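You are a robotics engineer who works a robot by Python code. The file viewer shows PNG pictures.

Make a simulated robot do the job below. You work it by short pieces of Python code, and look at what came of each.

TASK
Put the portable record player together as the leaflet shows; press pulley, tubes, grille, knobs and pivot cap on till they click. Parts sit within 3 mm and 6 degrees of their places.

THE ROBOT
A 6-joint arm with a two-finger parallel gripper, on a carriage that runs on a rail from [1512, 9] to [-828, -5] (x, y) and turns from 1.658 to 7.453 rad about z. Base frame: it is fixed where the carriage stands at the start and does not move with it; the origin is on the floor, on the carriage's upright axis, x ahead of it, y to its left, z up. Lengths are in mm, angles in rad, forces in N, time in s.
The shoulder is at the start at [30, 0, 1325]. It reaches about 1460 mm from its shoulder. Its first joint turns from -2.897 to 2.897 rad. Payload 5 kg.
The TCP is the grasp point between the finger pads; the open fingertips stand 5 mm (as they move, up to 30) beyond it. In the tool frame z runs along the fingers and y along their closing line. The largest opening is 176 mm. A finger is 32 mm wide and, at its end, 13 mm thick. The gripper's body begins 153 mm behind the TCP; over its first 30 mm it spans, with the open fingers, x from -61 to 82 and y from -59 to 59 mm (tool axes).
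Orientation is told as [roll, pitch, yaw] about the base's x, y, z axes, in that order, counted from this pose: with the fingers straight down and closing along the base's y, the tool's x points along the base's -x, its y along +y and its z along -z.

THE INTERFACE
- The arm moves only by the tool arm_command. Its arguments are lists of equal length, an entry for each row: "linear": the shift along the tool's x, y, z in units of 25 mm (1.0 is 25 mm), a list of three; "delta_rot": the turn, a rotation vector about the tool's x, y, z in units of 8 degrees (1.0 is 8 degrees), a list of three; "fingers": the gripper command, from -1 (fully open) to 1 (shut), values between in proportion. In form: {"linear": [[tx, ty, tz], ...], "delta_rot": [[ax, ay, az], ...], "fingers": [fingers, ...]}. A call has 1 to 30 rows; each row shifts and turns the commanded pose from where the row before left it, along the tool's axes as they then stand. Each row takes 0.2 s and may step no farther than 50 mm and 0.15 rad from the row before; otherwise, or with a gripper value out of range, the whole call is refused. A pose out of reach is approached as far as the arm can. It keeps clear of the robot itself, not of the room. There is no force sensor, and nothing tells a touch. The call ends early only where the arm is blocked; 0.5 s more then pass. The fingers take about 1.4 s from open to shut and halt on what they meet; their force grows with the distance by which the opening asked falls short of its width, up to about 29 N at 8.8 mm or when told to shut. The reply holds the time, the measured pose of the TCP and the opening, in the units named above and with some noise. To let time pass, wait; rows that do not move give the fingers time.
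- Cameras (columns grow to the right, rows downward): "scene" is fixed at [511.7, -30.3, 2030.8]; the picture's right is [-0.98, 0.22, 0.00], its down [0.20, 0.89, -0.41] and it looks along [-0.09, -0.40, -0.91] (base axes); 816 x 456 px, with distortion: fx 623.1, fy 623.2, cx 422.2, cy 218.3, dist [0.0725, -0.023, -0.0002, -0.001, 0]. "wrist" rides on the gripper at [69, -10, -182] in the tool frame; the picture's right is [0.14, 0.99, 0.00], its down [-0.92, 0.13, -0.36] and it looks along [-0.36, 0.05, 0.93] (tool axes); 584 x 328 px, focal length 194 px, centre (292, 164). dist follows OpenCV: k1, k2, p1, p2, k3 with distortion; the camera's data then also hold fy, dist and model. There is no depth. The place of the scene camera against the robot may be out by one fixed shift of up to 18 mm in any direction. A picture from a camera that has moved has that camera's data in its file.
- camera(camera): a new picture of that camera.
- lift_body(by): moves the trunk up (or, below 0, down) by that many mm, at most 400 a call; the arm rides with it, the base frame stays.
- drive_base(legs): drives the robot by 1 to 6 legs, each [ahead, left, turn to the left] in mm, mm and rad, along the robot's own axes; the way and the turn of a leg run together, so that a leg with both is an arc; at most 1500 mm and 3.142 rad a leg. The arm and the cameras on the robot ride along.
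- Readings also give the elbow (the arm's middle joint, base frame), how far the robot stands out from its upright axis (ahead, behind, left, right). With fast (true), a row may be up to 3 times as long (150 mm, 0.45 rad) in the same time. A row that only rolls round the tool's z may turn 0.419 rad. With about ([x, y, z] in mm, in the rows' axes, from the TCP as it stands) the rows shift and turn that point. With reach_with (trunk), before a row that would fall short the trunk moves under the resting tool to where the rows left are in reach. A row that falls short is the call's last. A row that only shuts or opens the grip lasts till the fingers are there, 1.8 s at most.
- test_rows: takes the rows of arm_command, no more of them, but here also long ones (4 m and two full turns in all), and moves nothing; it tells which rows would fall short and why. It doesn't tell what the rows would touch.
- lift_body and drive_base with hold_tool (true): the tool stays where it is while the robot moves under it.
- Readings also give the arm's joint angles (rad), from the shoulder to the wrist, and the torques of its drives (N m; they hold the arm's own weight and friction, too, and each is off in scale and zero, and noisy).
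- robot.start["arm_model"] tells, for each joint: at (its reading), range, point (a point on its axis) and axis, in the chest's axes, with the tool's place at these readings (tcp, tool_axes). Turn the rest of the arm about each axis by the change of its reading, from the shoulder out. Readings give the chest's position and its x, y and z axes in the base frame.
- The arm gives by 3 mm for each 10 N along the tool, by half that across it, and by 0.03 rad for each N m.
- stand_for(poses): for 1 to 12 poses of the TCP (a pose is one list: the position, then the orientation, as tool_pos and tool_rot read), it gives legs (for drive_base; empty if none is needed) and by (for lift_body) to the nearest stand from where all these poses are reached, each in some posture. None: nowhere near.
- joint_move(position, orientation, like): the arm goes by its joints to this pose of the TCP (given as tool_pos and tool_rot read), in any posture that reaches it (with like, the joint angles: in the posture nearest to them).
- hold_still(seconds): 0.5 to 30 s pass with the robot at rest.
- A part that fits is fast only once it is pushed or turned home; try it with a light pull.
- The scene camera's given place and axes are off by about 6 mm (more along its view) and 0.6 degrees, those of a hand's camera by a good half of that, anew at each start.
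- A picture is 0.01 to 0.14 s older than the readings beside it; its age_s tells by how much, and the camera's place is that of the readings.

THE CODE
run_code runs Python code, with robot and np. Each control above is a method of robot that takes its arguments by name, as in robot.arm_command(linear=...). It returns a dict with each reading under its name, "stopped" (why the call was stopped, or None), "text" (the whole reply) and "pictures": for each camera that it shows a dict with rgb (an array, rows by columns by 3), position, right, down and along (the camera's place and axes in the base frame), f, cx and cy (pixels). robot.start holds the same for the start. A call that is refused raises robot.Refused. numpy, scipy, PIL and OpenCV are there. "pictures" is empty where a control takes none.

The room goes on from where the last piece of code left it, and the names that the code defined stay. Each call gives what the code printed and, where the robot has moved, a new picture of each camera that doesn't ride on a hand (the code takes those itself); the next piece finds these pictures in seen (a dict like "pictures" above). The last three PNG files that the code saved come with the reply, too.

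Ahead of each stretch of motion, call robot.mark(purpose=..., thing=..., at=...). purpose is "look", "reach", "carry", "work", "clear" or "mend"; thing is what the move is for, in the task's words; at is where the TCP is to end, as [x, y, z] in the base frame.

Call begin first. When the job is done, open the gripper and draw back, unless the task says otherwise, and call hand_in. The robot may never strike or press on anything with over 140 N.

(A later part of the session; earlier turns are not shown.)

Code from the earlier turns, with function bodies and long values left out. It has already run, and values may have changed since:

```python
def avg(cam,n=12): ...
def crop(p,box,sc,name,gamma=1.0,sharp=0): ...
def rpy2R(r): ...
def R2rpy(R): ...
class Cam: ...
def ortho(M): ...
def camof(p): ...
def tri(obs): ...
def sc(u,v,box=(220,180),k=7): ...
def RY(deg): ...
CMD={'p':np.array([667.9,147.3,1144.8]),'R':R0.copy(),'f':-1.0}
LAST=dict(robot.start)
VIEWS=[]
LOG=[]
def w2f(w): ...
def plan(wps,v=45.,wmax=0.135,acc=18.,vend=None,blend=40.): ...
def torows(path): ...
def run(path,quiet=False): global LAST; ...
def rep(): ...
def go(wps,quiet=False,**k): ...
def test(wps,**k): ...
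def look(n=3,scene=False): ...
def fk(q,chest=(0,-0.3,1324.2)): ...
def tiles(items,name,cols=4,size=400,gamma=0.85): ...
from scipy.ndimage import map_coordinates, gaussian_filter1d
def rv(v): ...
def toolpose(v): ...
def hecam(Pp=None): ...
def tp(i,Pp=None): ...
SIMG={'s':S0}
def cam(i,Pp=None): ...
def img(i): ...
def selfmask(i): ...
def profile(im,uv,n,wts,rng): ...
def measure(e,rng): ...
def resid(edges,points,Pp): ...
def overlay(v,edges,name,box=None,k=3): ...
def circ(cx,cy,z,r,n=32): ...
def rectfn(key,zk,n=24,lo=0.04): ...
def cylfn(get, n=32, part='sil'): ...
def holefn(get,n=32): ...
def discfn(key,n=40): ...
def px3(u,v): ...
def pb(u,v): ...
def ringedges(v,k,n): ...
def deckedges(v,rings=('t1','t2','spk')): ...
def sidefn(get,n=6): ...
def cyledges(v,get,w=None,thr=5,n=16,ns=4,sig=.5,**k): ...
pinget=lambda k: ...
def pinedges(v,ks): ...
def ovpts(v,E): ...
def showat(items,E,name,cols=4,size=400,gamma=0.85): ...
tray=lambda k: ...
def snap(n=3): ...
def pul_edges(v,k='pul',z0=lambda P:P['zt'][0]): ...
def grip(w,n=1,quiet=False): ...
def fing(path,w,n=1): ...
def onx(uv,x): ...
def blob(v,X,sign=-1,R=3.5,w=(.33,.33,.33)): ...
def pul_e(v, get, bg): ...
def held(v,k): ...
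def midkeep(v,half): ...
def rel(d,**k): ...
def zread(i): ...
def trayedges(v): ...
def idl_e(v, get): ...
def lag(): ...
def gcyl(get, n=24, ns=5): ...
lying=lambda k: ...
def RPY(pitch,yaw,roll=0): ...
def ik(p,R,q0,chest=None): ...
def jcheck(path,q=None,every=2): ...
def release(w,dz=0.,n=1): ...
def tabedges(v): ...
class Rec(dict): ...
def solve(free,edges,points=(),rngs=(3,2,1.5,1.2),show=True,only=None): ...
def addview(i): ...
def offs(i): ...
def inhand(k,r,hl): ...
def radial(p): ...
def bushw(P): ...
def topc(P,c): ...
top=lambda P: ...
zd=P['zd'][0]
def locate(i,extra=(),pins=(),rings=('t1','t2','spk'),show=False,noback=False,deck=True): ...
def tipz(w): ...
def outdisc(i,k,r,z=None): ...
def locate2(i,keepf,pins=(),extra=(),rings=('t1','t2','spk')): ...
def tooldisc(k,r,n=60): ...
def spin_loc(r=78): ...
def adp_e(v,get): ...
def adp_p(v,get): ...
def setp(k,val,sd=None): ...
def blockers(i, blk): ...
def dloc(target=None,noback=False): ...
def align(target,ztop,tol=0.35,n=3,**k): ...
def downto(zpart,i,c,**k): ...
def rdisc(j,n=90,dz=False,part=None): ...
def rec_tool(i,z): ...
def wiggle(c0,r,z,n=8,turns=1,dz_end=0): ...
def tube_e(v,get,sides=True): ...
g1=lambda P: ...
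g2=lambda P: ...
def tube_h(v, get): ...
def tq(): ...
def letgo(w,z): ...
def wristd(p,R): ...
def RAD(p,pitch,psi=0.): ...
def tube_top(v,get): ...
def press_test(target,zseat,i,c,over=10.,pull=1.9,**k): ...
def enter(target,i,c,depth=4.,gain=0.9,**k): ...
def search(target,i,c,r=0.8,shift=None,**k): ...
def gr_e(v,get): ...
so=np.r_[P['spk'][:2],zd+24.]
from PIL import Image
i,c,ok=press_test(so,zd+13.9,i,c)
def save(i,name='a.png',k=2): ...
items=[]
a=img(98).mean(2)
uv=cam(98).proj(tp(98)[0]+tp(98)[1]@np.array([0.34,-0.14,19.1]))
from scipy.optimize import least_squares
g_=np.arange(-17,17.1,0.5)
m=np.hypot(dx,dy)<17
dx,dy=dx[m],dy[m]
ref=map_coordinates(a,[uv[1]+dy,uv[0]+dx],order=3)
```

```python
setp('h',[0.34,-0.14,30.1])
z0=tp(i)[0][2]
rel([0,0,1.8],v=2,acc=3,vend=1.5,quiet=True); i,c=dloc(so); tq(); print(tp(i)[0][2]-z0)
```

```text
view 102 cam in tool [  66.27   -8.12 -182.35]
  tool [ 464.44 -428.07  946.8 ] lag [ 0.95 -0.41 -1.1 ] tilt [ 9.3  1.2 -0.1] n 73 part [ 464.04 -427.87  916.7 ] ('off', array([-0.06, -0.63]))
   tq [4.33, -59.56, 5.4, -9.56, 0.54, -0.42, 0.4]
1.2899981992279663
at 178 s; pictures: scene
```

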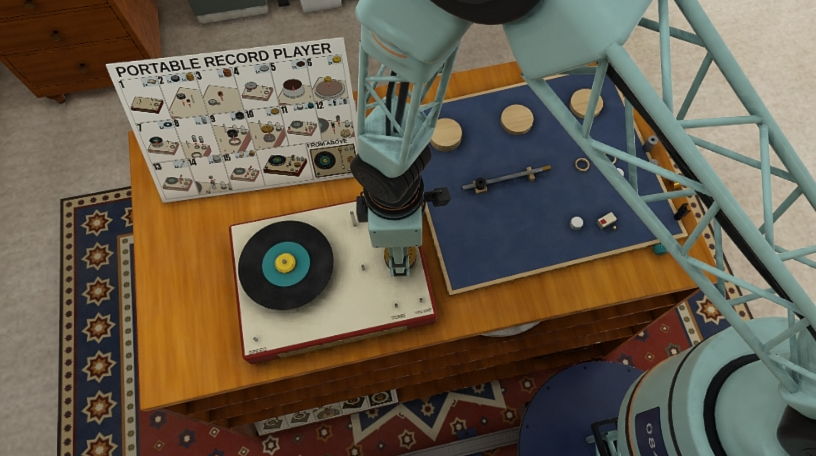

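```python
for n,(cm,r) in enumerate(LOG):
    p=cm['p']
    for name,xy in (('pul',(681.5,-409)),('t1',(487.8,-525.3)),('t2',(445,-525.5)),('spk',(464,-427))):
        if np.linalg.norm(p[:2]-xy)<6: print(n,name,'t',r.get('time'),np.round(p,1),'meas',np.round(r['tool_pos'],1),'w',r['width'],'tq2',r['joint torques'][1],r['joint torques'][3])
print(list(LAST.keys()))
```

```text
5 pul t None [ 681.4 -409.8  946. ] meas [ 680.6 -410.8  945.4] w 16.7 tq2 -71.14 -15.75
6 pul t None [ 681.8 -408.8  942. ] meas [ 681.1 -409.2  942.2] w 16.7 tq2 -71.24 -15.35
7 pul t None [ 681.9 -409.2  935. ] meas [ 682.3 -409.6  937.6] w 16.7 tq2 -70.78 -17.92
8 pul t None [ 681.8 -409.2  924. ] meas [ 680.7 -409.6  931. ] w 16.7 tq2 -60.98 -15.14
9 pul t None [ 681.8 -409.2  920. ] meas [ 681.5 -408.4  930.2] w 16.7 tq2 -54.97 -15.16
10 pul t None [ 681.7 -409.3  933. ] meas [ 681.6 -408.6  934.2] w 16.7 tq2 -69.13 -15.64
11 pul t None [ 681.7 -409.3  938.5] meas [ 681.1 -408.6  939.1] w 16.7 tq2 -69.63 -16.27
12 pul t None [ 681.6 -409.3  955. ] meas [ 681.2 -410.2  955.8] w 16.7 tq2 -68.77 -16.44
13 pul t None [ 681.3 -409.1  929.5] meas [ 681.8 -408.5  931. ] w 16.7 tq2 -70.03 -15.47
14 pul t None [ 681.3 -409.1  929.5] meas [ 681.8 -408.5  930.8] w 23.6 tq2 -68.64 -14.8
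15 pul t None [ 681.3 -409.1  935. ] meas [ 680.6 -408.1  934.7] w 23.6 tq2 -70.63 -15.79
16 pul t None [ 681.  -409.   938.7] meas [ 680.  -407.9  939.4] w 14.5 tq2 -68.17 -16.46
17 pul t None [ 681. -409.  934.] meas [ 680.  -407.9  938.9] w 14.5 tq2 -62.06 -14.69
18 pul t None [ 681. -409.  930.] meas [ 681.4 -407.6  939.8] w 14.5 tq2 -53.5 -12.97
19 pul t None [ 681. -409.  926.] meas [ 681.2 -407.5  939.5] w 14.5 tq2 -43.6 -8.09
20 pul t None [ 681. -409.  922.] meas [ 681.4 -407.5  939.4] w 14.5 tq2 -38.65 -9.89
21 pul t None [ 681.  -409.   940.3] meas [ 681.5 -407.8  940.1] w 11.7 tq2 -71.75 -15.81
22 pul t None [ 681. -409.  942.] meas [ 681.5 -407.7  940.2] w 11.7 tq2 -74.23 -15.58
23 pul t None [ 681.  -409.   939.2] meas [ 680.9 -408.1  940.6] w 25.8 tq2 -69.66 -15.73
24 pul t None [ 681. -409.  975.] meas [ 680.5 -410.8  974.5] w 29.2 tq2 -67.31 -17.11
80 t1 t None [ 487.1 -525.4  957.2] meas [ 486.7 -525.2  960.4] w 21.6 tq2 -64.83 -13.79
81 t1 t None [ 487.  -524.9  956.2] meas [ 485.7 -525.3  958.3] w 21.6 tq2 -64.65 -13.36
82 t1 t None [ 487.9 -524.7  955.2] meas [ 488.7 -523.6  956.4] w 21.6 tq2 -64.52 -12.41
83 t1 t None [ 487.  -525.1  954.8] meas [ 487.8 -525.9  955.5] w 21.6 tq2 -65.58 -14.21
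84 t1 t None [ 487.2 -524.9  950.3] meas [ 487.8 -523.4  951.6] w 21.6 tq2 -63.22 -12.29
85 t1 t None [ 487.2 -524.9  946.8] meas [ 487.6 -523.7  947.2] w 21.6 tq2 -64.51 -12.79
86 t1 t None [ 487.2 -524.9  943.3] meas [ 486.9 -524.2  947.1] w 21.6 tq2 -58.59 -10.91
87 t1 t None [ 487.2 -524.9  939.8] meas [ 486.8 -524.2  947. ] w 21.6 tq2 -51.6 -10.7
88 t1 t None [ 487.2 -524.9  936.3] meas [ 486.9 -524.1  947. ] w 21.6 tq2 -45.66 -10.14
89 t1 t None [ 487.2 -524.9  948.1] meas [ 486.9 -524.1  947. ] w 21.6 tq2 -68.01 -12.0
90 t1 t None [ 487.2 -524.9  946.2] meas [ 486.9 -524.2  947.2] w 35.7 tq2 -64.3 -13.76
101 spk t None [ 464.3 -427.2  960.6] meas [ 465.2 -427.7  960.3] w 51.7 tq2 -60.14 -10.32
102 spk t None [ 463.7 -426.8  954.4] meas [ 465.4 -426.4  954.8] w 51.7 tq2 -61.12 -10.53
103 spk t None [ 463.7 -426.8  942.8] meas [ 464.8 -428.7  945.9] w 51.7 tq2 -52.83 -7.9
104 spk t None [ 463.7 -426.8  945.6] meas [ 464.8 -428.7  945.8] w 63.5 tq2 -60.24 -9.4
107 spk t None [ 463.7 -426.9  958.8] meas [ 464.2 -426.6  958.3] w 59.7 tq2 -58.05 -10.32
108 spk t None [ 463.5 -427.7  952.3] meas [ 465.9 -429.4  950.9] w 59.7 tq2 -61.03 -9.31
109 spk t None [ 463.5 -427.7  935.7] meas [ 465.1 -427.   944.8] w 59.7 tq2 -41.95 -9.06
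110 spk t None [ 463.5 -427.7  946.1] meas [ 463.2 -427.3  946.5] w 59.7 tq2 -60.99 -8.46
111 spk t None [ 463.5 -427.7  947.9] meas [ 463.4 -428.8  946.9] w 59.7 tq2 -59.56 -9.56
['stopped', 'text', 't', 'tool_pos', 'tool_rot', 'width', 'joint angles', 'joint torques', 'elbow', "joints allow a turn about the tool's z of", 'trunk travel left (down, up)', 'robot x, y, heading', 'stands out', 'chest position', 'chest axes', 'pictures']
at 178 s; pictures: none, as the robot has not moved
```

```python
robot.mark(purpose='mend',thing='grille',at=[464.1,-427.2,942.0])
xy=CMD['p'][:2]+np.array([0,0.3])
go([(np.r_[xy,953.],)],v=4,acc=3,vend=2,quiet=True)
go([(np.r_[xy,944.3],)],v=4,acc=3,vend=2,quiet=True); i,c=dloc(so); tq()
letgo(69,944.8)
path=plan([(np.r_[xy,962.],None,69),(np.r_[xy,962.5],None,69)],v=10,acc=6,vend=4,blend=0.1)
path=fing(path,24,1); run(path)
i,c=dloc(so); tq(); save(i)
```

```text
view 103 cam in tool [  66.52  -10.97 -181.35]
  tool [ 464.57 -427.05  944.32] lag [1.09 0.31 0.02] tilt [ 4.1  1.4 -1.8] n 73 part [ 464.17 -427.    914.22] ('off', array([0.07, 0.23]))
   tq [5.4, -56.1, 6.81, -8.89, 0.4, 0.15, 0.75]
t 182.4 pos [463.5, -427.8, 961.9] err [ 0.  -0.4 -0.6] rerr mrad [ 4.  2. -2.] w 23.6 tq [3.87, -57.36, 7.04, -10.7, 0.52, 0.16, 0.69]
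view 104 cam in tool [  67.96  -11.43 -182.14]
  tool [ 463.68 -427.98  962.2 ] lag [ 0.19 -0.62 -0.3 ] tilt [ 3.8 -0.2 -1.7] n 80 part [ 463.32 -427.95  932.1 ] ('off', array([-0.78, -0.71]))
   tq [3.87, -57.36, 7.04, -10.7, 0.52, 0.16, 0.69]
at 182 s; pictures: scene, a.png
```

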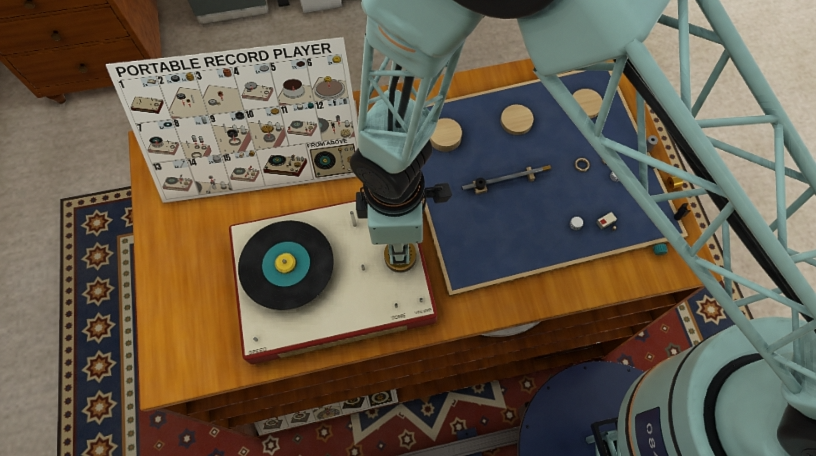

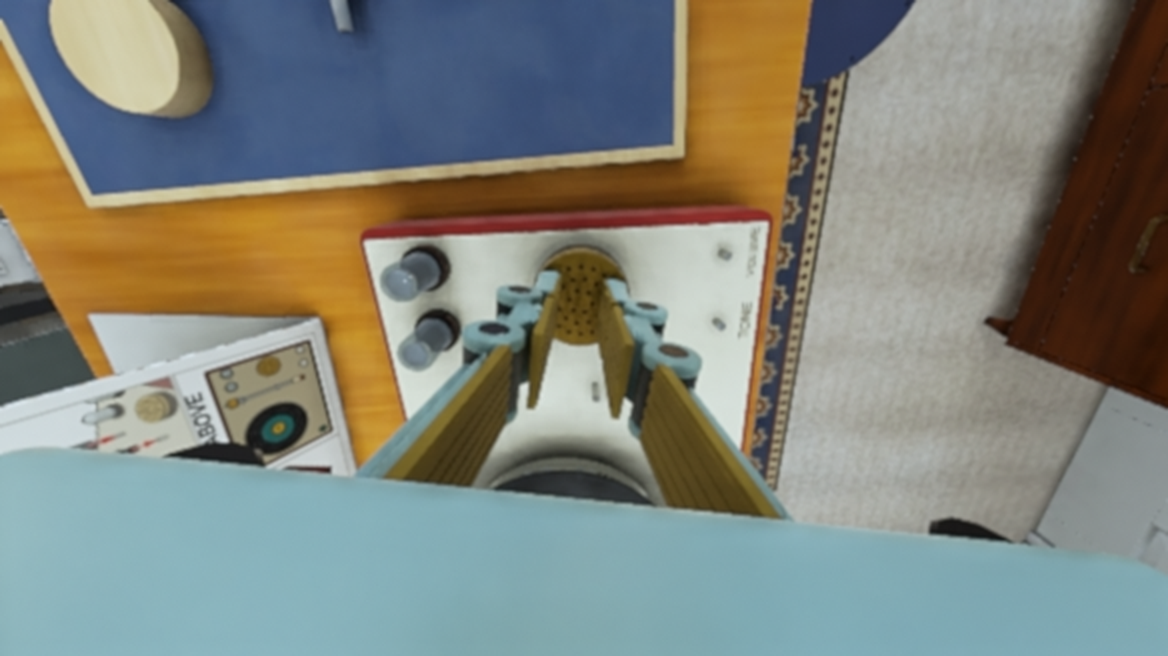

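```python
robot.mark(purpose='work',thing='grille',at=[464.1,-427.2,956.0])
xy=np.array([463.8,-427.0])
go([(np.r_[xy,953.5],)],v=4,acc=4,vend=3,quiet=True); i,c=dloc(so); tq(); print(LAST['tool_pos'],LAST['width'])
go([(np.r_[xy,941.],)],v=3.5,acc=4,vend=2,quiet=True); i,c=dloc(so); tq(); print(LAST['tool_pos'],LAST['width']); save(i)
```

```text
view 105 cam in tool [  68.12   -8.71 -181.88]
  tool [ 464.65 -428.11  957.3 ] lag [ 0.85 -1.11  3.8 ] tilt [ 0.5 -1.5 -1.9] n 83 part [ 464.34 -428.18  927.2 ] ('off', array([ 0.24, -0.94]))
   tq [-0.14, -49.02, 7.16, -9.13, 0.57, 0.06, 0.3]
[464.4, -428.9, 957.9] 23.6
view 106 cam in tool [  67.77   -8.96 -181.68]
  tool [ 464.7  -428.18  956.57] lag [ 0.9  -1.18 15.57] tilt [-0.1 -0.2 -2.1] n 80 part [ 464.35 -428.26  926.47] ('off', array([ 0.25, -1.03]))
   tq [-0.16, -27.33, 6.21, -6.82, 0.83, -0.99, 0.33]
[464.3, -428.5, 957.6] 24.6
at 185 s; pictures: scene, a.png
```

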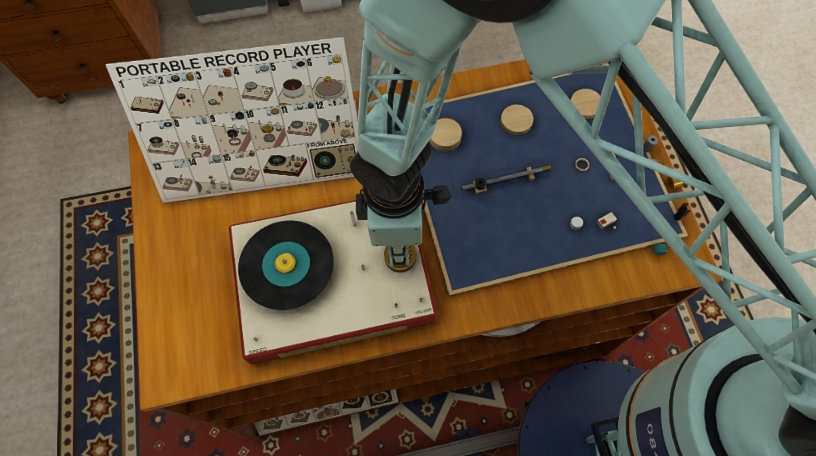

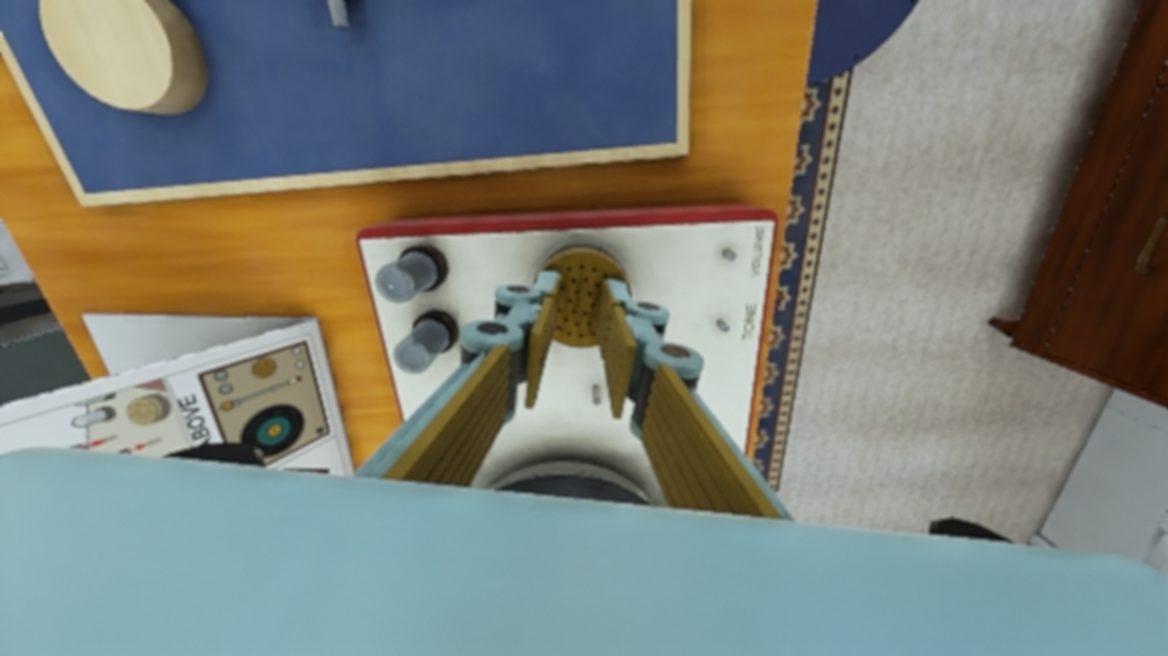

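```python
robot.mark(purpose='work',thing='grille',at=[464.1,-427.2,947.0])
path=plan([(np.r_[xy,960.5],None,24)],v=8,acc=6,vend=4)
path=fing(path,69,1); run(path,quiet=True)
path=plan([(np.r_[xy,947.],None,69)],v=6,acc=5,vend=3); path=fing(path,30,1); run(path)
i,c=dloc(so); tq(); z0=tp(i)[0][2]; m0=LAST['tool_pos']
go([(np.r_[xy,z0+2.6],)],v=1.5,acc=2,vend=1.2,quiet=True); i,c=dloc(so); tq(); print(tp(i)[0][2]-z0,m0,LAST['tool_pos'],CMD['p']); save(i)
```

```text
t 187.9 pos [464.0, -427.6, 946.2] err [ 0.2 -0.6 -0.8] rerr mrad [3. 5. 1.] w 59.8 tq [3.29, -59.74, 6.96, -9.65, 0.33, 0.16, 0.61]
view 107 cam in tool [  68.11   -9.52 -181.38]
  tool [ 464.4  -427.59  945.88] lag [ 0.6  -0.59 -1.12] tilt [2.8 4.1 0.1] n 73 part [ 463.92 -427.59  915.78] ('off', array([-0.18, -0.35]))
   tq [3.29, -59.74, 6.96, -9.65, 0.33, 0.16, 0.61]
view 108 cam in tool [  69.59  -10.04 -183.61]
  tool [ 464.35 -427.4   947.46] lag [ 0.55 -0.4  -1.02] tilt [ 2.1  3.1 -0.3] n 73 part [ 463.9  -427.42  917.36] ('off', array([-0.21, -0.18]))
   tq [3.17, -56.86, 6.65, -9.01, 0.36, 0.13, 0.67]
1.5778886046633716 [464.0, -427.6, 946.2] [465.8, -428.2, 947.6] [ 463.8  -427.    948.48]
at 188 s; pictures: scene, a.png
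```

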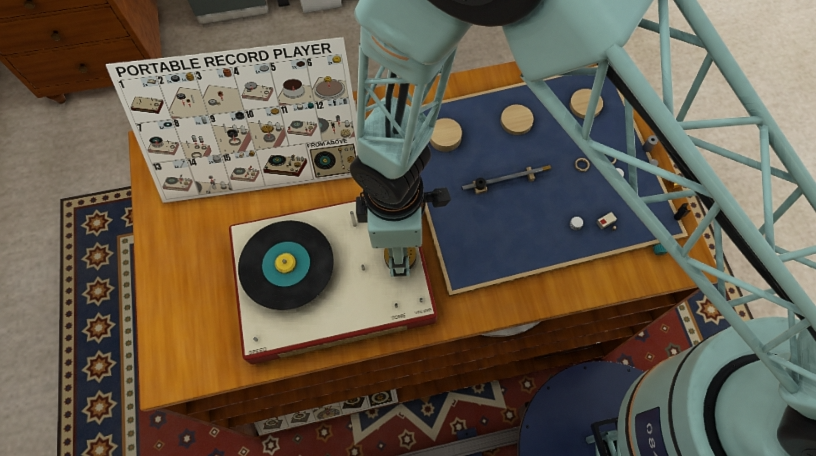

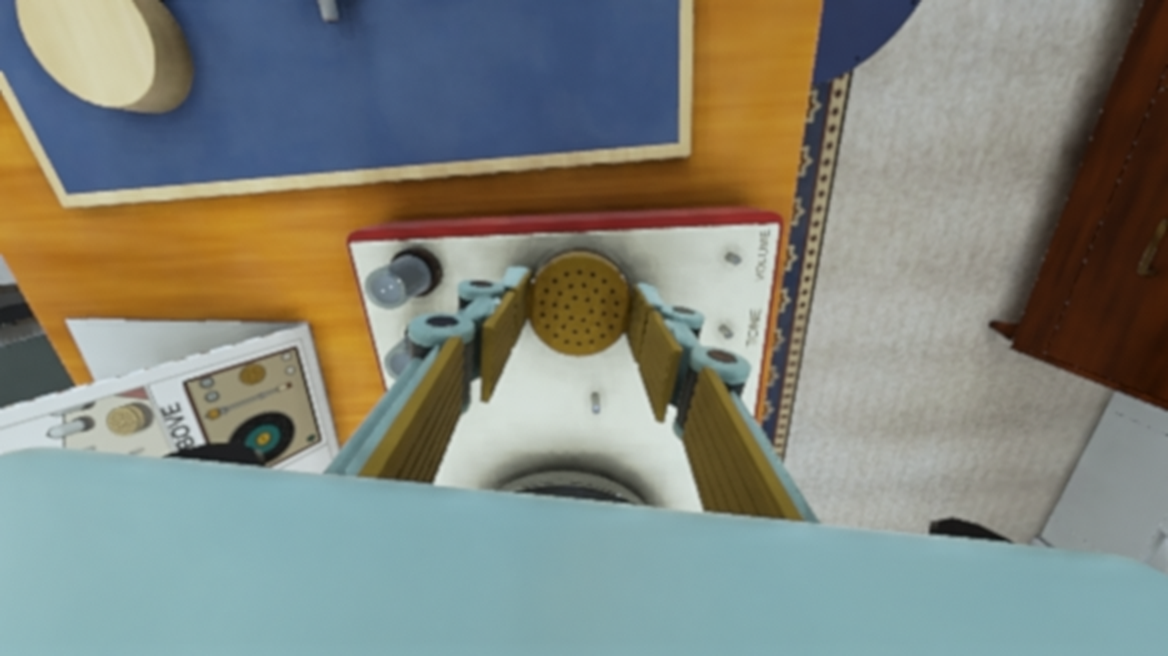

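```python
robot.mark(purpose='mend',thing='grille',at=[464.1,-427.2,981.0])
go([(np.r_[xy,981.],)],v=7,acc=3,vend=3,quiet=True); i,c=dloc(so); tq()
SIMG['s7']=avg('scene',6)
items=[(img(i),cam(i).proj(np.r_[so[:2],925]),45),(img(98),cam(98).proj(np.r_[so[:2],925]),45),(SIMG['s7'],cam('s').proj(np.r_[so[:2],930]),30),(img(96),cam(96).proj(np.r_[so[:2],925]),45)]
tiles(items,'a.png',cols=2,size=600,gamma=0.7)
```

```text
view 109 cam in tool [  67.91  -10.12 -182.7 ]
  tool [ 464.63 -427.59  980.79] lag [ 0.83 -0.59 -0.21] tilt [ 0.9  2.3 -0.3] n 74 part [ 464.2  -427.64  950.69] ('off', array([ 0.1, -0.4]))
   tq [3.24, -56.35, 7.15, -11.2, 0.51, 0.09, 0.65]
at 190 s; pictures: scene, a.png
```

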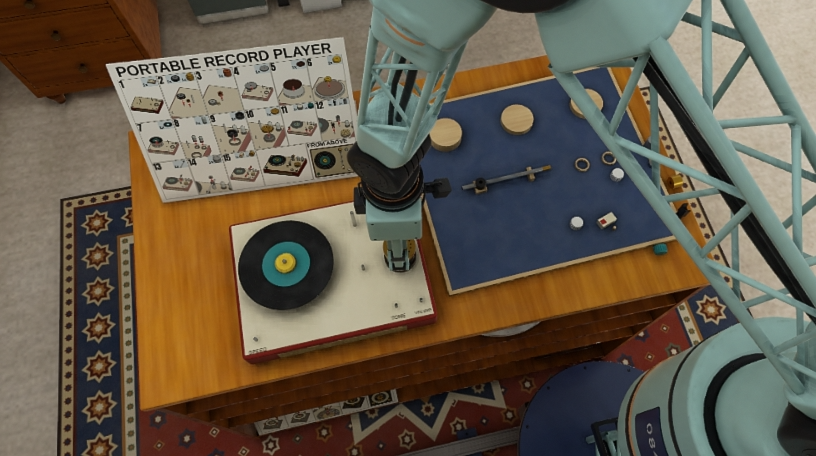

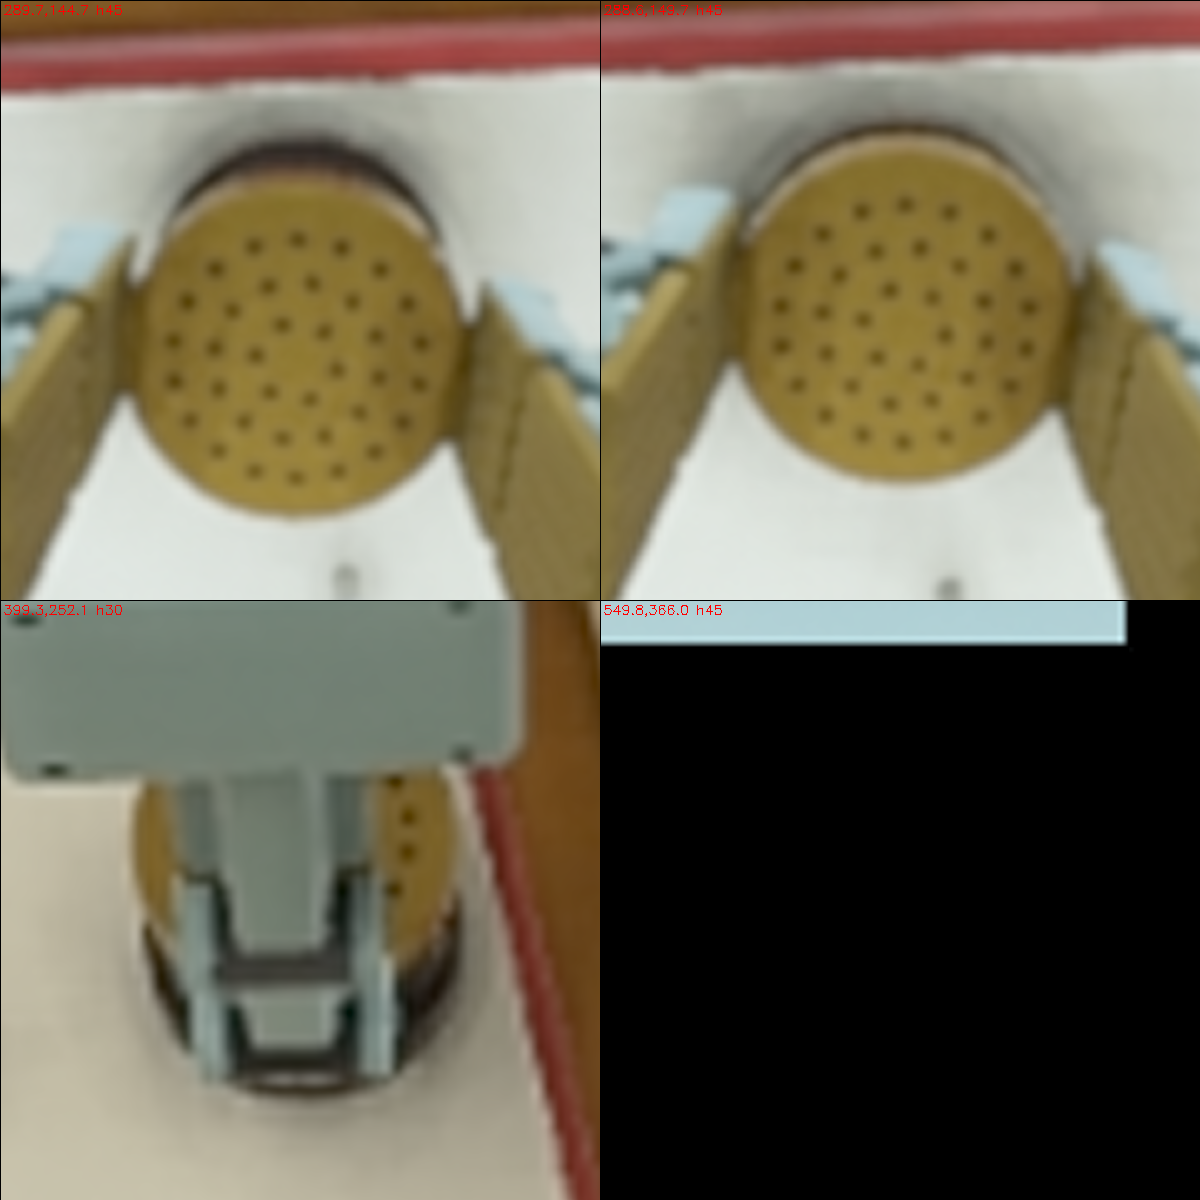

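```python
def C(x,y,z,r,n=48): return circ(x,y,z,r,n)[0]
x,y=so[:2]; gz=tp(i)[0][2]-32.
def ovs(v): 
    cm=cam(v); return [cm.proj(C(x,y,zd,30)),cm.proj(C(x,y,zd+13.7,27))]
items=[(img(i),cam(i).proj(np.r_[x-22,y,915]),16),(img(i),cam(i).proj(np.r_[x-22,y,915]),16,*ovs(i),cam(i).proj(C(c[0],c[1],gz,30,96))),
 (SIMG['s7'],cam('s').proj(np.r_[x,y+15,915]),18),(SIMG['s7'],cam('s').proj(np.r_[x,y+15,915]),18,*ovs('s')),
 (SIMG['s'],cam('s').proj(np.r_[x,y+15,915]),18),(SIMG['s6'],cam('s').proj(np.r_[x,y+15,915]),18)]
tiles(items,'a.png',cols=2,size=500,gamma=0.6)
```

```text
at 190 s; pictures: a.png
```

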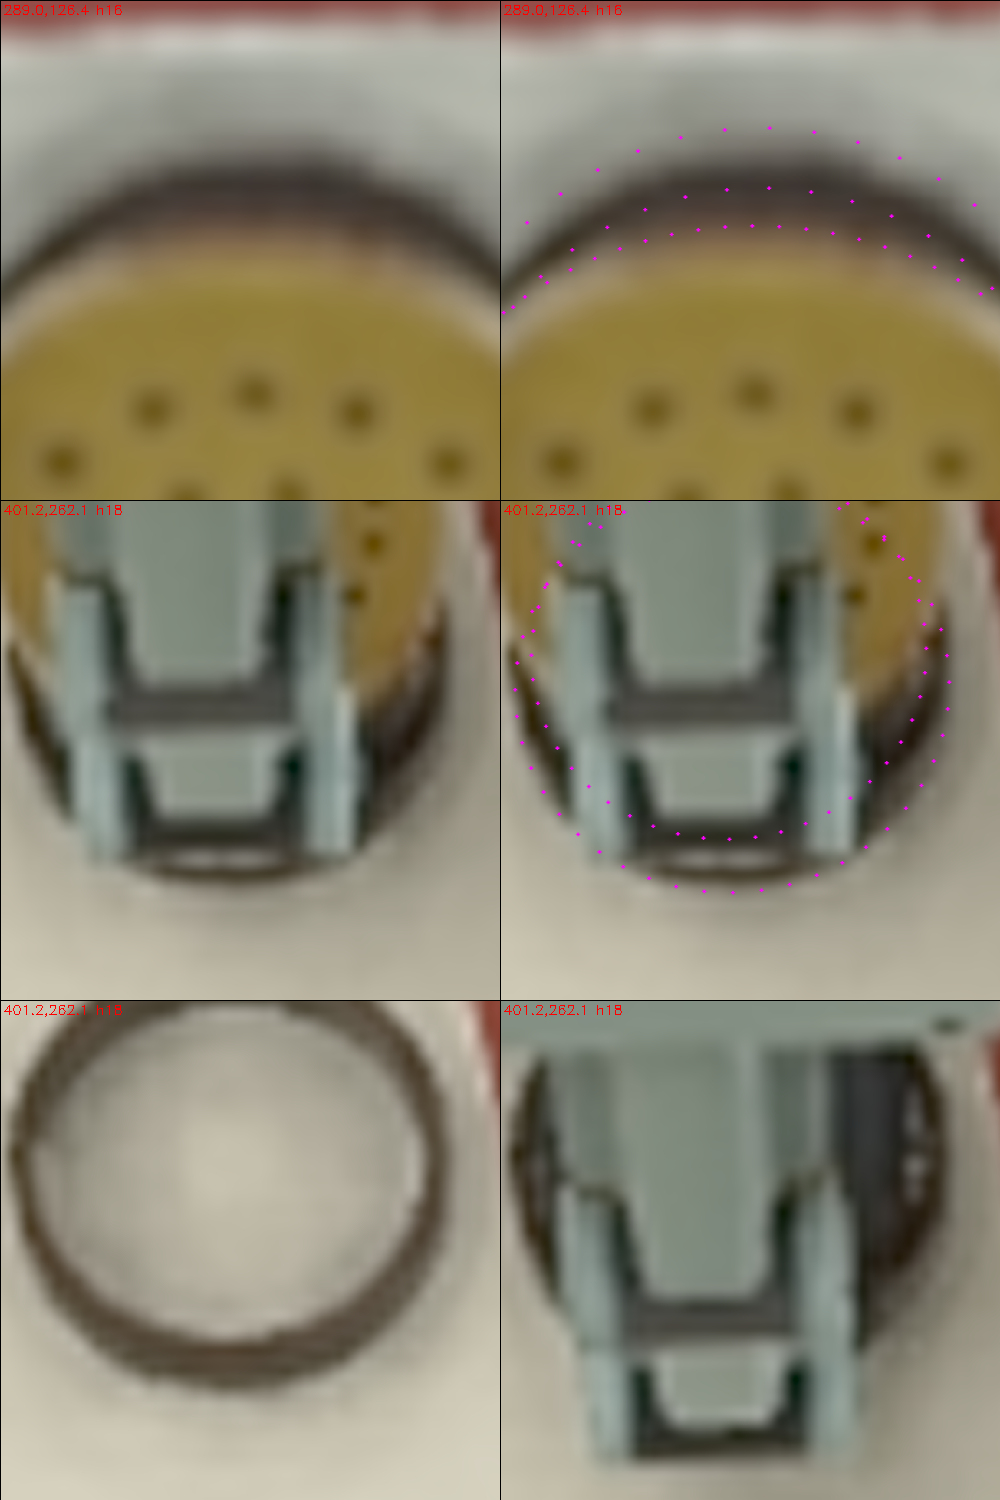

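```python
import types,os
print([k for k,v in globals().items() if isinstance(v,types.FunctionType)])
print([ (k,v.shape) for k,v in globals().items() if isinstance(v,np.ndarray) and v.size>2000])
print(os.listdir('.'))
crop(SIMG['s'],(100,30,370,210),5,'a.png',gamma=1.0,sharp=0.6)
```

```text
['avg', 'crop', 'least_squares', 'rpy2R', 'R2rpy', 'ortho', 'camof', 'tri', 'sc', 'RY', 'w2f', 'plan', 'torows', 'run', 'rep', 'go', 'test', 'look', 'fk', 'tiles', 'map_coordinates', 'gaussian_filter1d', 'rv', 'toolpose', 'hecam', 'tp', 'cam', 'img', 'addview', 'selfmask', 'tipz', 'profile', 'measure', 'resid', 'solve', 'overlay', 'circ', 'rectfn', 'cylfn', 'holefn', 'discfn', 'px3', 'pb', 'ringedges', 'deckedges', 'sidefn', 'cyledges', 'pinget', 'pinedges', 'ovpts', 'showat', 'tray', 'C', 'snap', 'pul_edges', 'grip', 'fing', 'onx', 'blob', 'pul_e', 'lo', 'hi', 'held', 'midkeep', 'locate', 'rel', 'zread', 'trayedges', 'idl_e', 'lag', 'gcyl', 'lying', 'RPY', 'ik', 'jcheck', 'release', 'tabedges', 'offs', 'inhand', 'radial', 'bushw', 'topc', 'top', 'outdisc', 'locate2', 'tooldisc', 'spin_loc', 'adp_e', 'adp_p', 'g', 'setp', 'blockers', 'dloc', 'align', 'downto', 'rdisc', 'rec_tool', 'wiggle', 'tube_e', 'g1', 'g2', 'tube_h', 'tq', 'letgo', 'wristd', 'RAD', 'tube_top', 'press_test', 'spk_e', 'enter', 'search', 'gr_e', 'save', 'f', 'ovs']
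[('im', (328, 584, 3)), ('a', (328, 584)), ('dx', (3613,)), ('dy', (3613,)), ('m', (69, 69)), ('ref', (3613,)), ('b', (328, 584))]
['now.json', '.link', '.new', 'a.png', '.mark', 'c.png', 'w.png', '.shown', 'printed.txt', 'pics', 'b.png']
at 190 s; pictures: a.png
```

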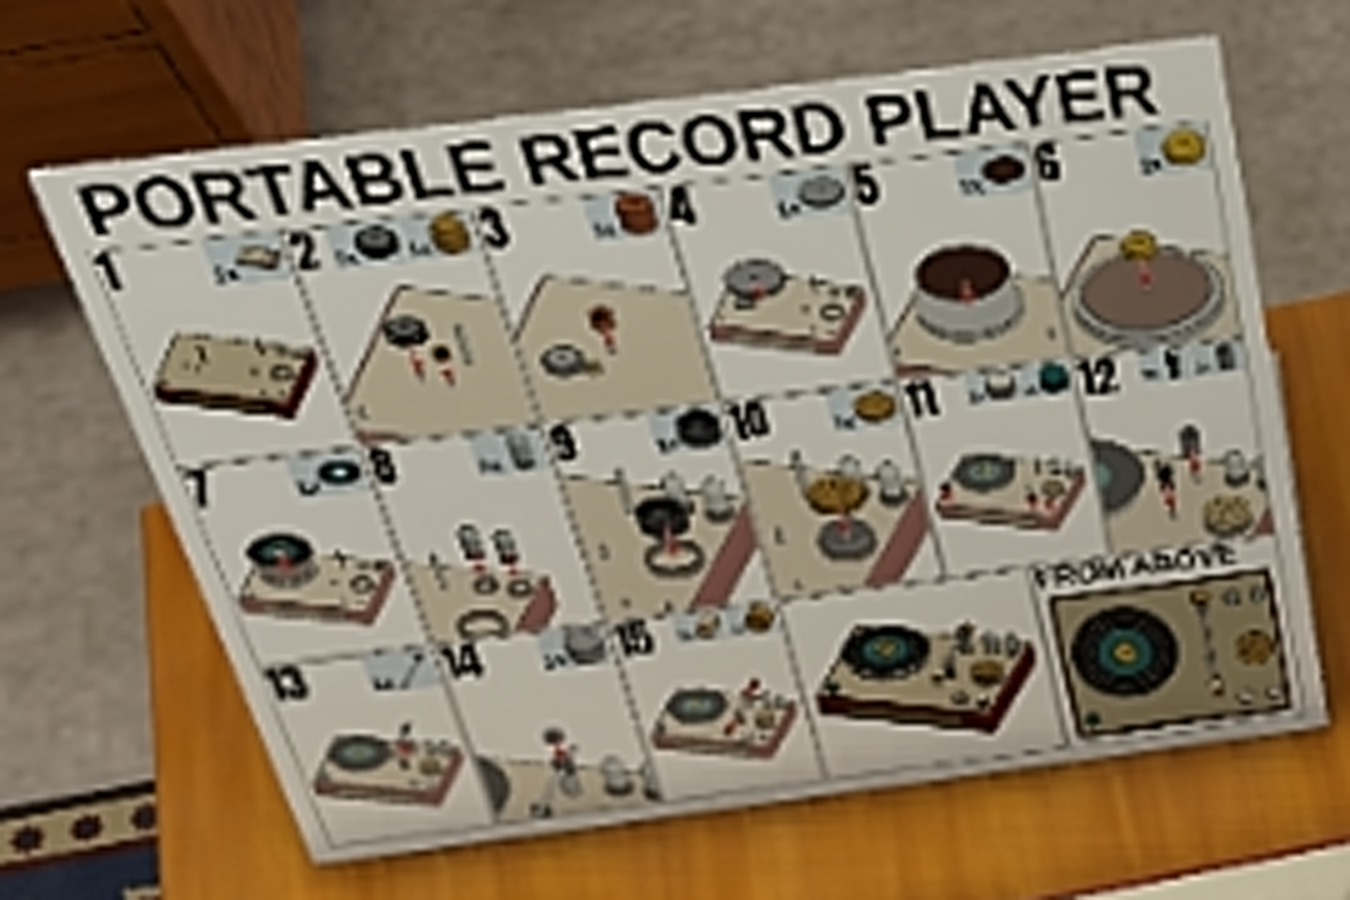

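```python
for v in range(86,99): print(v,np.round(tp(v)[0],1),VIEWS[v].get('width'),np.round(VIEWS[v]['cmd']['f'],2))
items=[]
for v in range(88,98):
    p,R=tp(v); items.append((img(v),cam(v).proj(p+R@np.array([0,0,35.])),50))
# best wrist view of the leaflet's panels 9/10
X=None
tiles(items,'a.png',cols=4,size=380,gamma=0.55)
Xl=cam('s').pos+cam('s').ray([100+755/5,30+510/5])*1; 
ray=cam('s').ray([100+755/5,30+510/5]); print(ray)
```

```text
86 [ 180.1 -353.8  888.8] None 1.0
87 [ 453.1 -526.9  961.2] None 1.0
88 [ 453.4 -527.1  954.2] None 1.0
89 [ 453.7 -526.2  950.5] None 1.0
90 [ 453.4 -526.1  950.6] None 1.0
91 [ 367.3 -401.   913.4] None 0.25
92 [ 367.4 -401.5  893. ] None 0.66
93 [ 465.5 -427.9  960.3] None 0.66
94 [ 465.1 -427.7  954.3] None 0.66
95 [ 464.9 -427.6  945.9] None 0.66
96 [  62.  -745.7  896.3] None 0.14
97 [  62.4 -744.1  880.5] None 0.66
98 [ 464.7 -426.5  958.3] None 0.66
[ 0.15 -0.55 -0.82]
at 190 s; pictures: a.png
```

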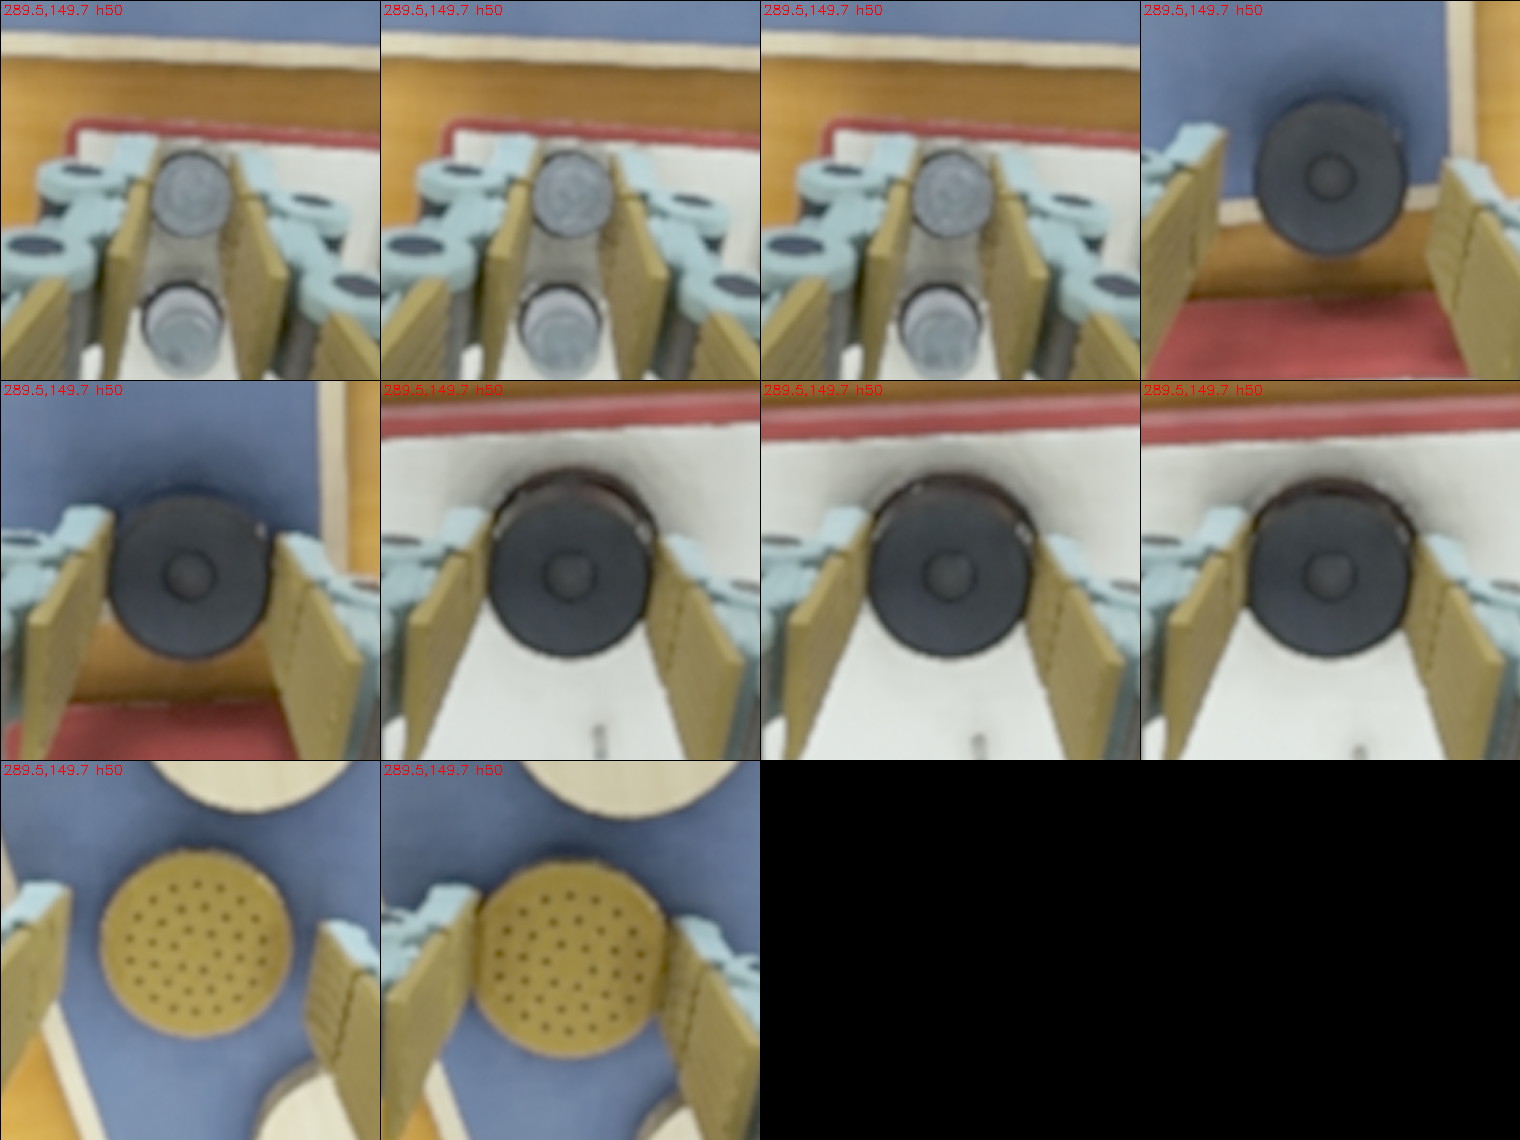

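```python
def gshift(v):
    b=img(v).mean(2)
    f=lambda x:(x[3]*map_coordinates(b,[uv[1]+dy*(1+x[2])+x[1],uv[0]+dx*(1+x[2])+x[0]],order=3)+x[4]-ref)
    r=least_squares(f,[0,0,0,1,0]); print(v,'du %.2f dv %.2f scale %.4f'%tuple(r.x[:3]),'tool z %.2f'%tp(v)[0][2])
for v in (97,99,100,101,102,103,107,108,109): gshift(v)
setp('h',[0.3,-0.14,31.6])
robot.mark(purpose='work',thing='grille',at=[464.1,-427.2,946.0])
xy=np.array([463.6,-426.8])
go([(np.r_[xy,958.5],)],v=7,acc=3,vend=3,quiet=True); i,c=dloc(so); tq()
```

```text
97 du -0.00 dv -0.00 scale 0.0004 tool z 880.54
99 du 0.01 dv -0.11 scale 0.0052 tool z 950.68
100 du -0.00 dv 0.54 scale 0.0076 tool z 944.20
101 du -0.00 dv 0.59 scale 0.0070 tool z 945.51
102 du -0.00 dv 0.59 scale 0.0066 tool z 946.80
103 du -0.00 dv 0.56 scale 0.0063 tool z 944.32
107 du -0.04 dv 0.24 scale 0.0019 tool z 945.88
108 du -0.04 dv 0.24 scale 0.0011 tool z 947.46
109 du -0.04 dv 0.23 scale 0.0010 tool z 980.79
view 110 cam in tool [  68.47  -10.4  -181.58]
  tool [ 464.77 -427.7   957.58] lag [ 1.17 -0.9  -0.92] tilt [ 2.4  3.  -0.4] n 77 part [ 464.36 -427.71  925.98] ('off', array([ 0.25, -0.48]))
   tq [3.55, -57.53, 7.49, -10.72, 0.31, 0.16, 0.6]
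at 192 s; pictures: scene
```

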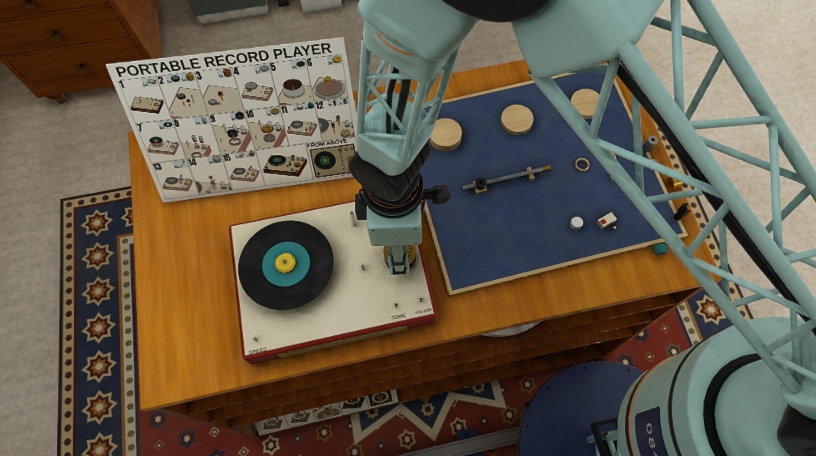

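```python
setp('h',[0.3,-0.14,31.4])
xy=CMD['p'][:2]+np.array([-0.2,0.3])
go([(np.r_[xy,947.5],)],v=2.5,acc=3,vend=2.5,quiet=True); i,c=dloc(so); tq(); gshift(i)
if c[2]<918:
    go([(np.r_[xy,934.],)],v=3,acc=3,vend=2,quiet=True); i,c=dloc(so); tq(); gshift(i); print(LAST['tool_pos'],LAST['tool_rot'])
```

```text
view 111 cam in tool [  67.39   -9.82 -183.52]
  tool [ 463.76 -427.34  947.3 ] lag [ 0.36 -0.84 -0.2 ] tilt [3.  2.7 0.2] n 73 part [ 463.36 -427.33  915.9 ] ('off', array([-0.75, -0.09]))
   tq [4.74, -58.82, 6.83, -8.69, 0.46, 0.2, 0.58]
111 du -0.03 dv 0.22 scale 0.0009 tool z 947.30
view 112 cam in tool [  69.21   -9.2  -181.47]
  tool [ 464.35 -426.8   943.85] lag [ 0.95 -0.3   9.85] tilt [ 2.4  3.5 -8.8] n 73 part [ 463.92 -426.8   912.45] ('off', array([-0.18,  0.43]))
   tq [1.35, -38.56, 6.71, -8.91, 5.15, 0.09, -5.83]
112 du -0.03 dv 0.88 scale 0.0109 tool z 943.85
[464.4, -427.1, 944.1] [0.002, 0.005, -0.184]
at 194 s; pictures: scene
```

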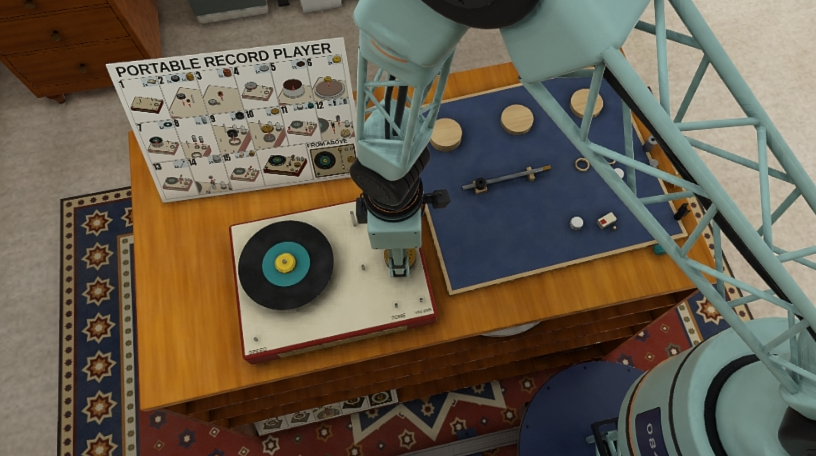

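```python
for k in range(6):
    r=robot.camera(camera='wrist'); print(r.get('t'),r.get('joint torques'),r.get('joint angles'),r.get('tool_pos'))
for cm,r in LOG[-16:]: print(np.round(cm['p'],1),r['joint angles'],r['joint torques'])
```

```text
None None None None
None None None None
None None None None
None None None None
None None None None
None None None None
[ 463.5 -427.7  935.7] [0.778, 0.817, 0.0, 2.192, 0.024, 0.134, -0.628] [6.07, -41.95, 6.54, -9.06, 4.5, 0.38, -4.25]
[ 463.5 -427.7  946.1] [0.782, 0.813, 0.0, 2.192, 0.047, 0.141, -0.653] [3.73, -60.99, 7.07, -8.46, 0.45, 0.24, 0.35]
[ 463.5 -427.7  947.9] [0.782, 0.812, 0.0, 2.19, 0.037, 0.147, -0.644] [4.33, -59.56, 5.4, -9.56, 0.54, -0.42, 0.4]
[ 463.5 -427.4  953. ] [0.782, 0.803, 0.0, 2.192, 0.033, 0.154, -0.641] [3.04, -59.91, 6.86, -9.81, 0.39, 0.06, 0.67]
[ 463.5 -427.4  944.3] [0.778, 0.815, 0.0, 2.196, 0.017, 0.134, -0.621] [5.4, -56.1, 6.81, -8.89, 0.4, 0.15, 0.75]
[ 463.5 -427.4  944.8] [0.78, 0.815, 0.0, 2.194, 0.019, 0.134, -0.625] [4.15, -59.49, 7.76, -9.38, 0.49, 0.14, 0.6]
[ 463.5 -427.4  962.5] [0.78, 0.785, 0.0, 2.197, 0.016, 0.161, -0.621] [3.87, -57.36, 7.04, -10.7, 0.52, 0.16, 0.69]
[ 463.8 -427.   953.5] [0.778, 0.794, 0.0, 2.196, 0.007, 0.15, -0.611] [-0.14, -49.02, 7.16, -9.13, 0.57, 0.06, 0.3]
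[ 463.8 -427.   941. ] [0.778, 0.796, 0.0, 2.194, -0.002, 0.152, -0.6] [-0.16, -27.33, 6.21, -6.82, 0.83, -0.99, 0.33]
[ 463.8 -427.   960.5] [0.778, 0.791, 0.0, 2.194, -0.003, 0.159, -0.599] [3.26, -59.2, 6.65, -9.23, 0.57, -0.1, 0.68]
[ 463.8 -427.   947. ] [0.778, 0.812, 0.0, 2.194, -0.003, 0.14, -0.602] [3.29, -59.74, 6.96, -9.65, 0.33, 0.16, 0.61]
[ 463.8 -427.   948.5] [0.778, 0.81, 0.0, 2.194, -0.002, 0.141, -0.602] [3.17, -56.86, 6.65, -9.01, 0.36, 0.13, 0.67]
[ 463.8 -427.   981. ] [0.778, 0.754, 0.0, 2.197, -0.005, 0.192, -0.599] [3.24, -56.35, 7.15, -11.2, 0.51, 0.09, 0.65]
[ 463.6 -426.8  958.5] [0.778, 0.794, 0.0, 2.194, -0.003, 0.157, -0.6] [3.55, -57.53, 7.49, -10.72, 0.31, 0.16, 0.6]
[ 463.4 -426.5  947.5] [0.778, 0.81, 0.0, 2.196, 0.0, 0.14, -0.606] [4.74, -58.82, 6.83, -8.69, 0.46, 0.2, 0.58]
[ 463.4 -426.5  934. ] [0.777, 0.817, 0.0, 2.192, -0.007, 0.138, -0.588] [1.35, -38.56, 6.71, -8.91, 5.15, 0.09, -5.83]
at 194 s; pictures: none, as the robot has not moved
```

```python
for k in range(2):
    r=robot.hold_still(seconds=0.5); print(r['t'],r['joint torques'],r['joint angles'],r['tool_pos'],r['tool_rot'],r['width'])
print(r['text'])
LAST=r; i,c=dloc(so); gshift(i)
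```

```text
194.6 [-0.25, -37.61, 5.98, -6.32, 1.36, -0.08, -1.22] [0.778, 0.817, 0.0, 2.194, 0.003, 0.134, -0.597] [464.4, -427.2, 944.0] [0.002, 0.003, -0.185] 59.9
195.1 [5.16, -37.15, 6.54, -5.51, -4.22, -0.69, 4.58] [0.777, 0.817, 0.0, 2.192, -0.016, 0.134, -0.576] [464.4, -427.0, 944.0] [0.0, 0.005, -0.185] 59.9
t: 195.1
tool_pos: [464.4, -427.0, 944.0]
tool_rot: [0.0, 0.005, -0.185]
width: 59.9
joint angles: [0.777, 0.817, 0.0, 2.192, -0.016, 0.134, -0.576]
joint torques: [5.16, -37.15, 6.54, -5.51, -4.22, -0.69, 4.58]
elbow: [389.1, -350.8, 1738.3]
trunk travel left (down, up): [-292.0, 58.0]
robot x, y, heading: [-1.1, -5.5, 0.003]
stands out: [1742.0, 1059.0, 309.0, 494.0]
chest position: [-1.6, 1.5, 1324.7]
chest axes: [[1.0, 0.0002, 0.0005], [-0.0002, 1.0, -0.0007], [-0.0005, 0.0007, 1.0]]
view 113 cam in tool [  69.16   -9.31 -181.56]
  tool [ 464.3  -426.81  943.79] lag [ 0.9  -0.31  9.79] tilt [  1.1   3.2 -12.1] n 73 part [ 463.87 -426.85  912.39] ('off', array([-0.23,  0.38]))
113 du -0.06 dv 0.95 scale 0.0089 tool z 943.79
at 195 s; pictures: scene
```

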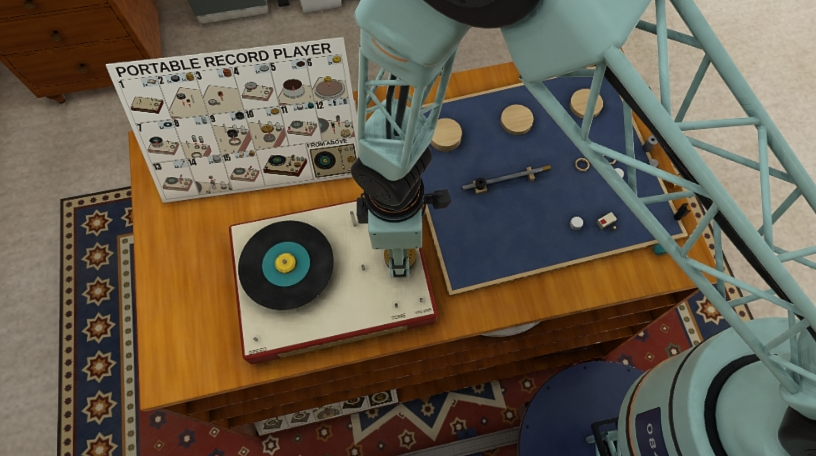

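```python
z0=tp(i)[0][2]; xy2=tp(i)[0][:2]-np.array([0.6,-0.6])
go([(np.r_[xy2,z0+0.9],)],v=4,acc=3,vend=1.0,quiet=True); i,c=dloc(so); tq(); gshift(i)
go([(np.r_[xy2,z0+2.4],)],v=1,acc=3,vend=1.0,quiet=True); i,c=dloc(so); tq(); gshift(i)
```

```text
view 114 cam in tool [  68.38  -10.24 -182.25]
  tool [ 464.12 -426.94  944.37] lag [ 0.43 -0.73 -0.32] tilt [ 2.8  1.9 -2. ] n 73 part [ 463.74 -426.93  912.97] ('off', array([-0.36,  0.3 ]))
   tq [2.9, -57.13, 7.55, -9.34, 0.74, 0.05, 0.32]
114 du -0.03 dv 0.87 scale 0.0065 tool z 944.37
view 115 cam in tool [  67.91   -8.63 -182.81]
  tool [ 464.73 -426.97  946.23] lag [ 1.04 -0.76  0.04] tilt [ 2.9  3.5 -0.9] n 73 part [ 464.3  -426.96  914.83] ('off', array([0.2 , 0.27]))
   tq [2.01, -57.27, 6.63, -9.2, 0.66, -0.04, 0.45]
115 du -0.01 dv 0.85 scale 0.0068 tool z 946.23
at 197 s; pictures: scene
```

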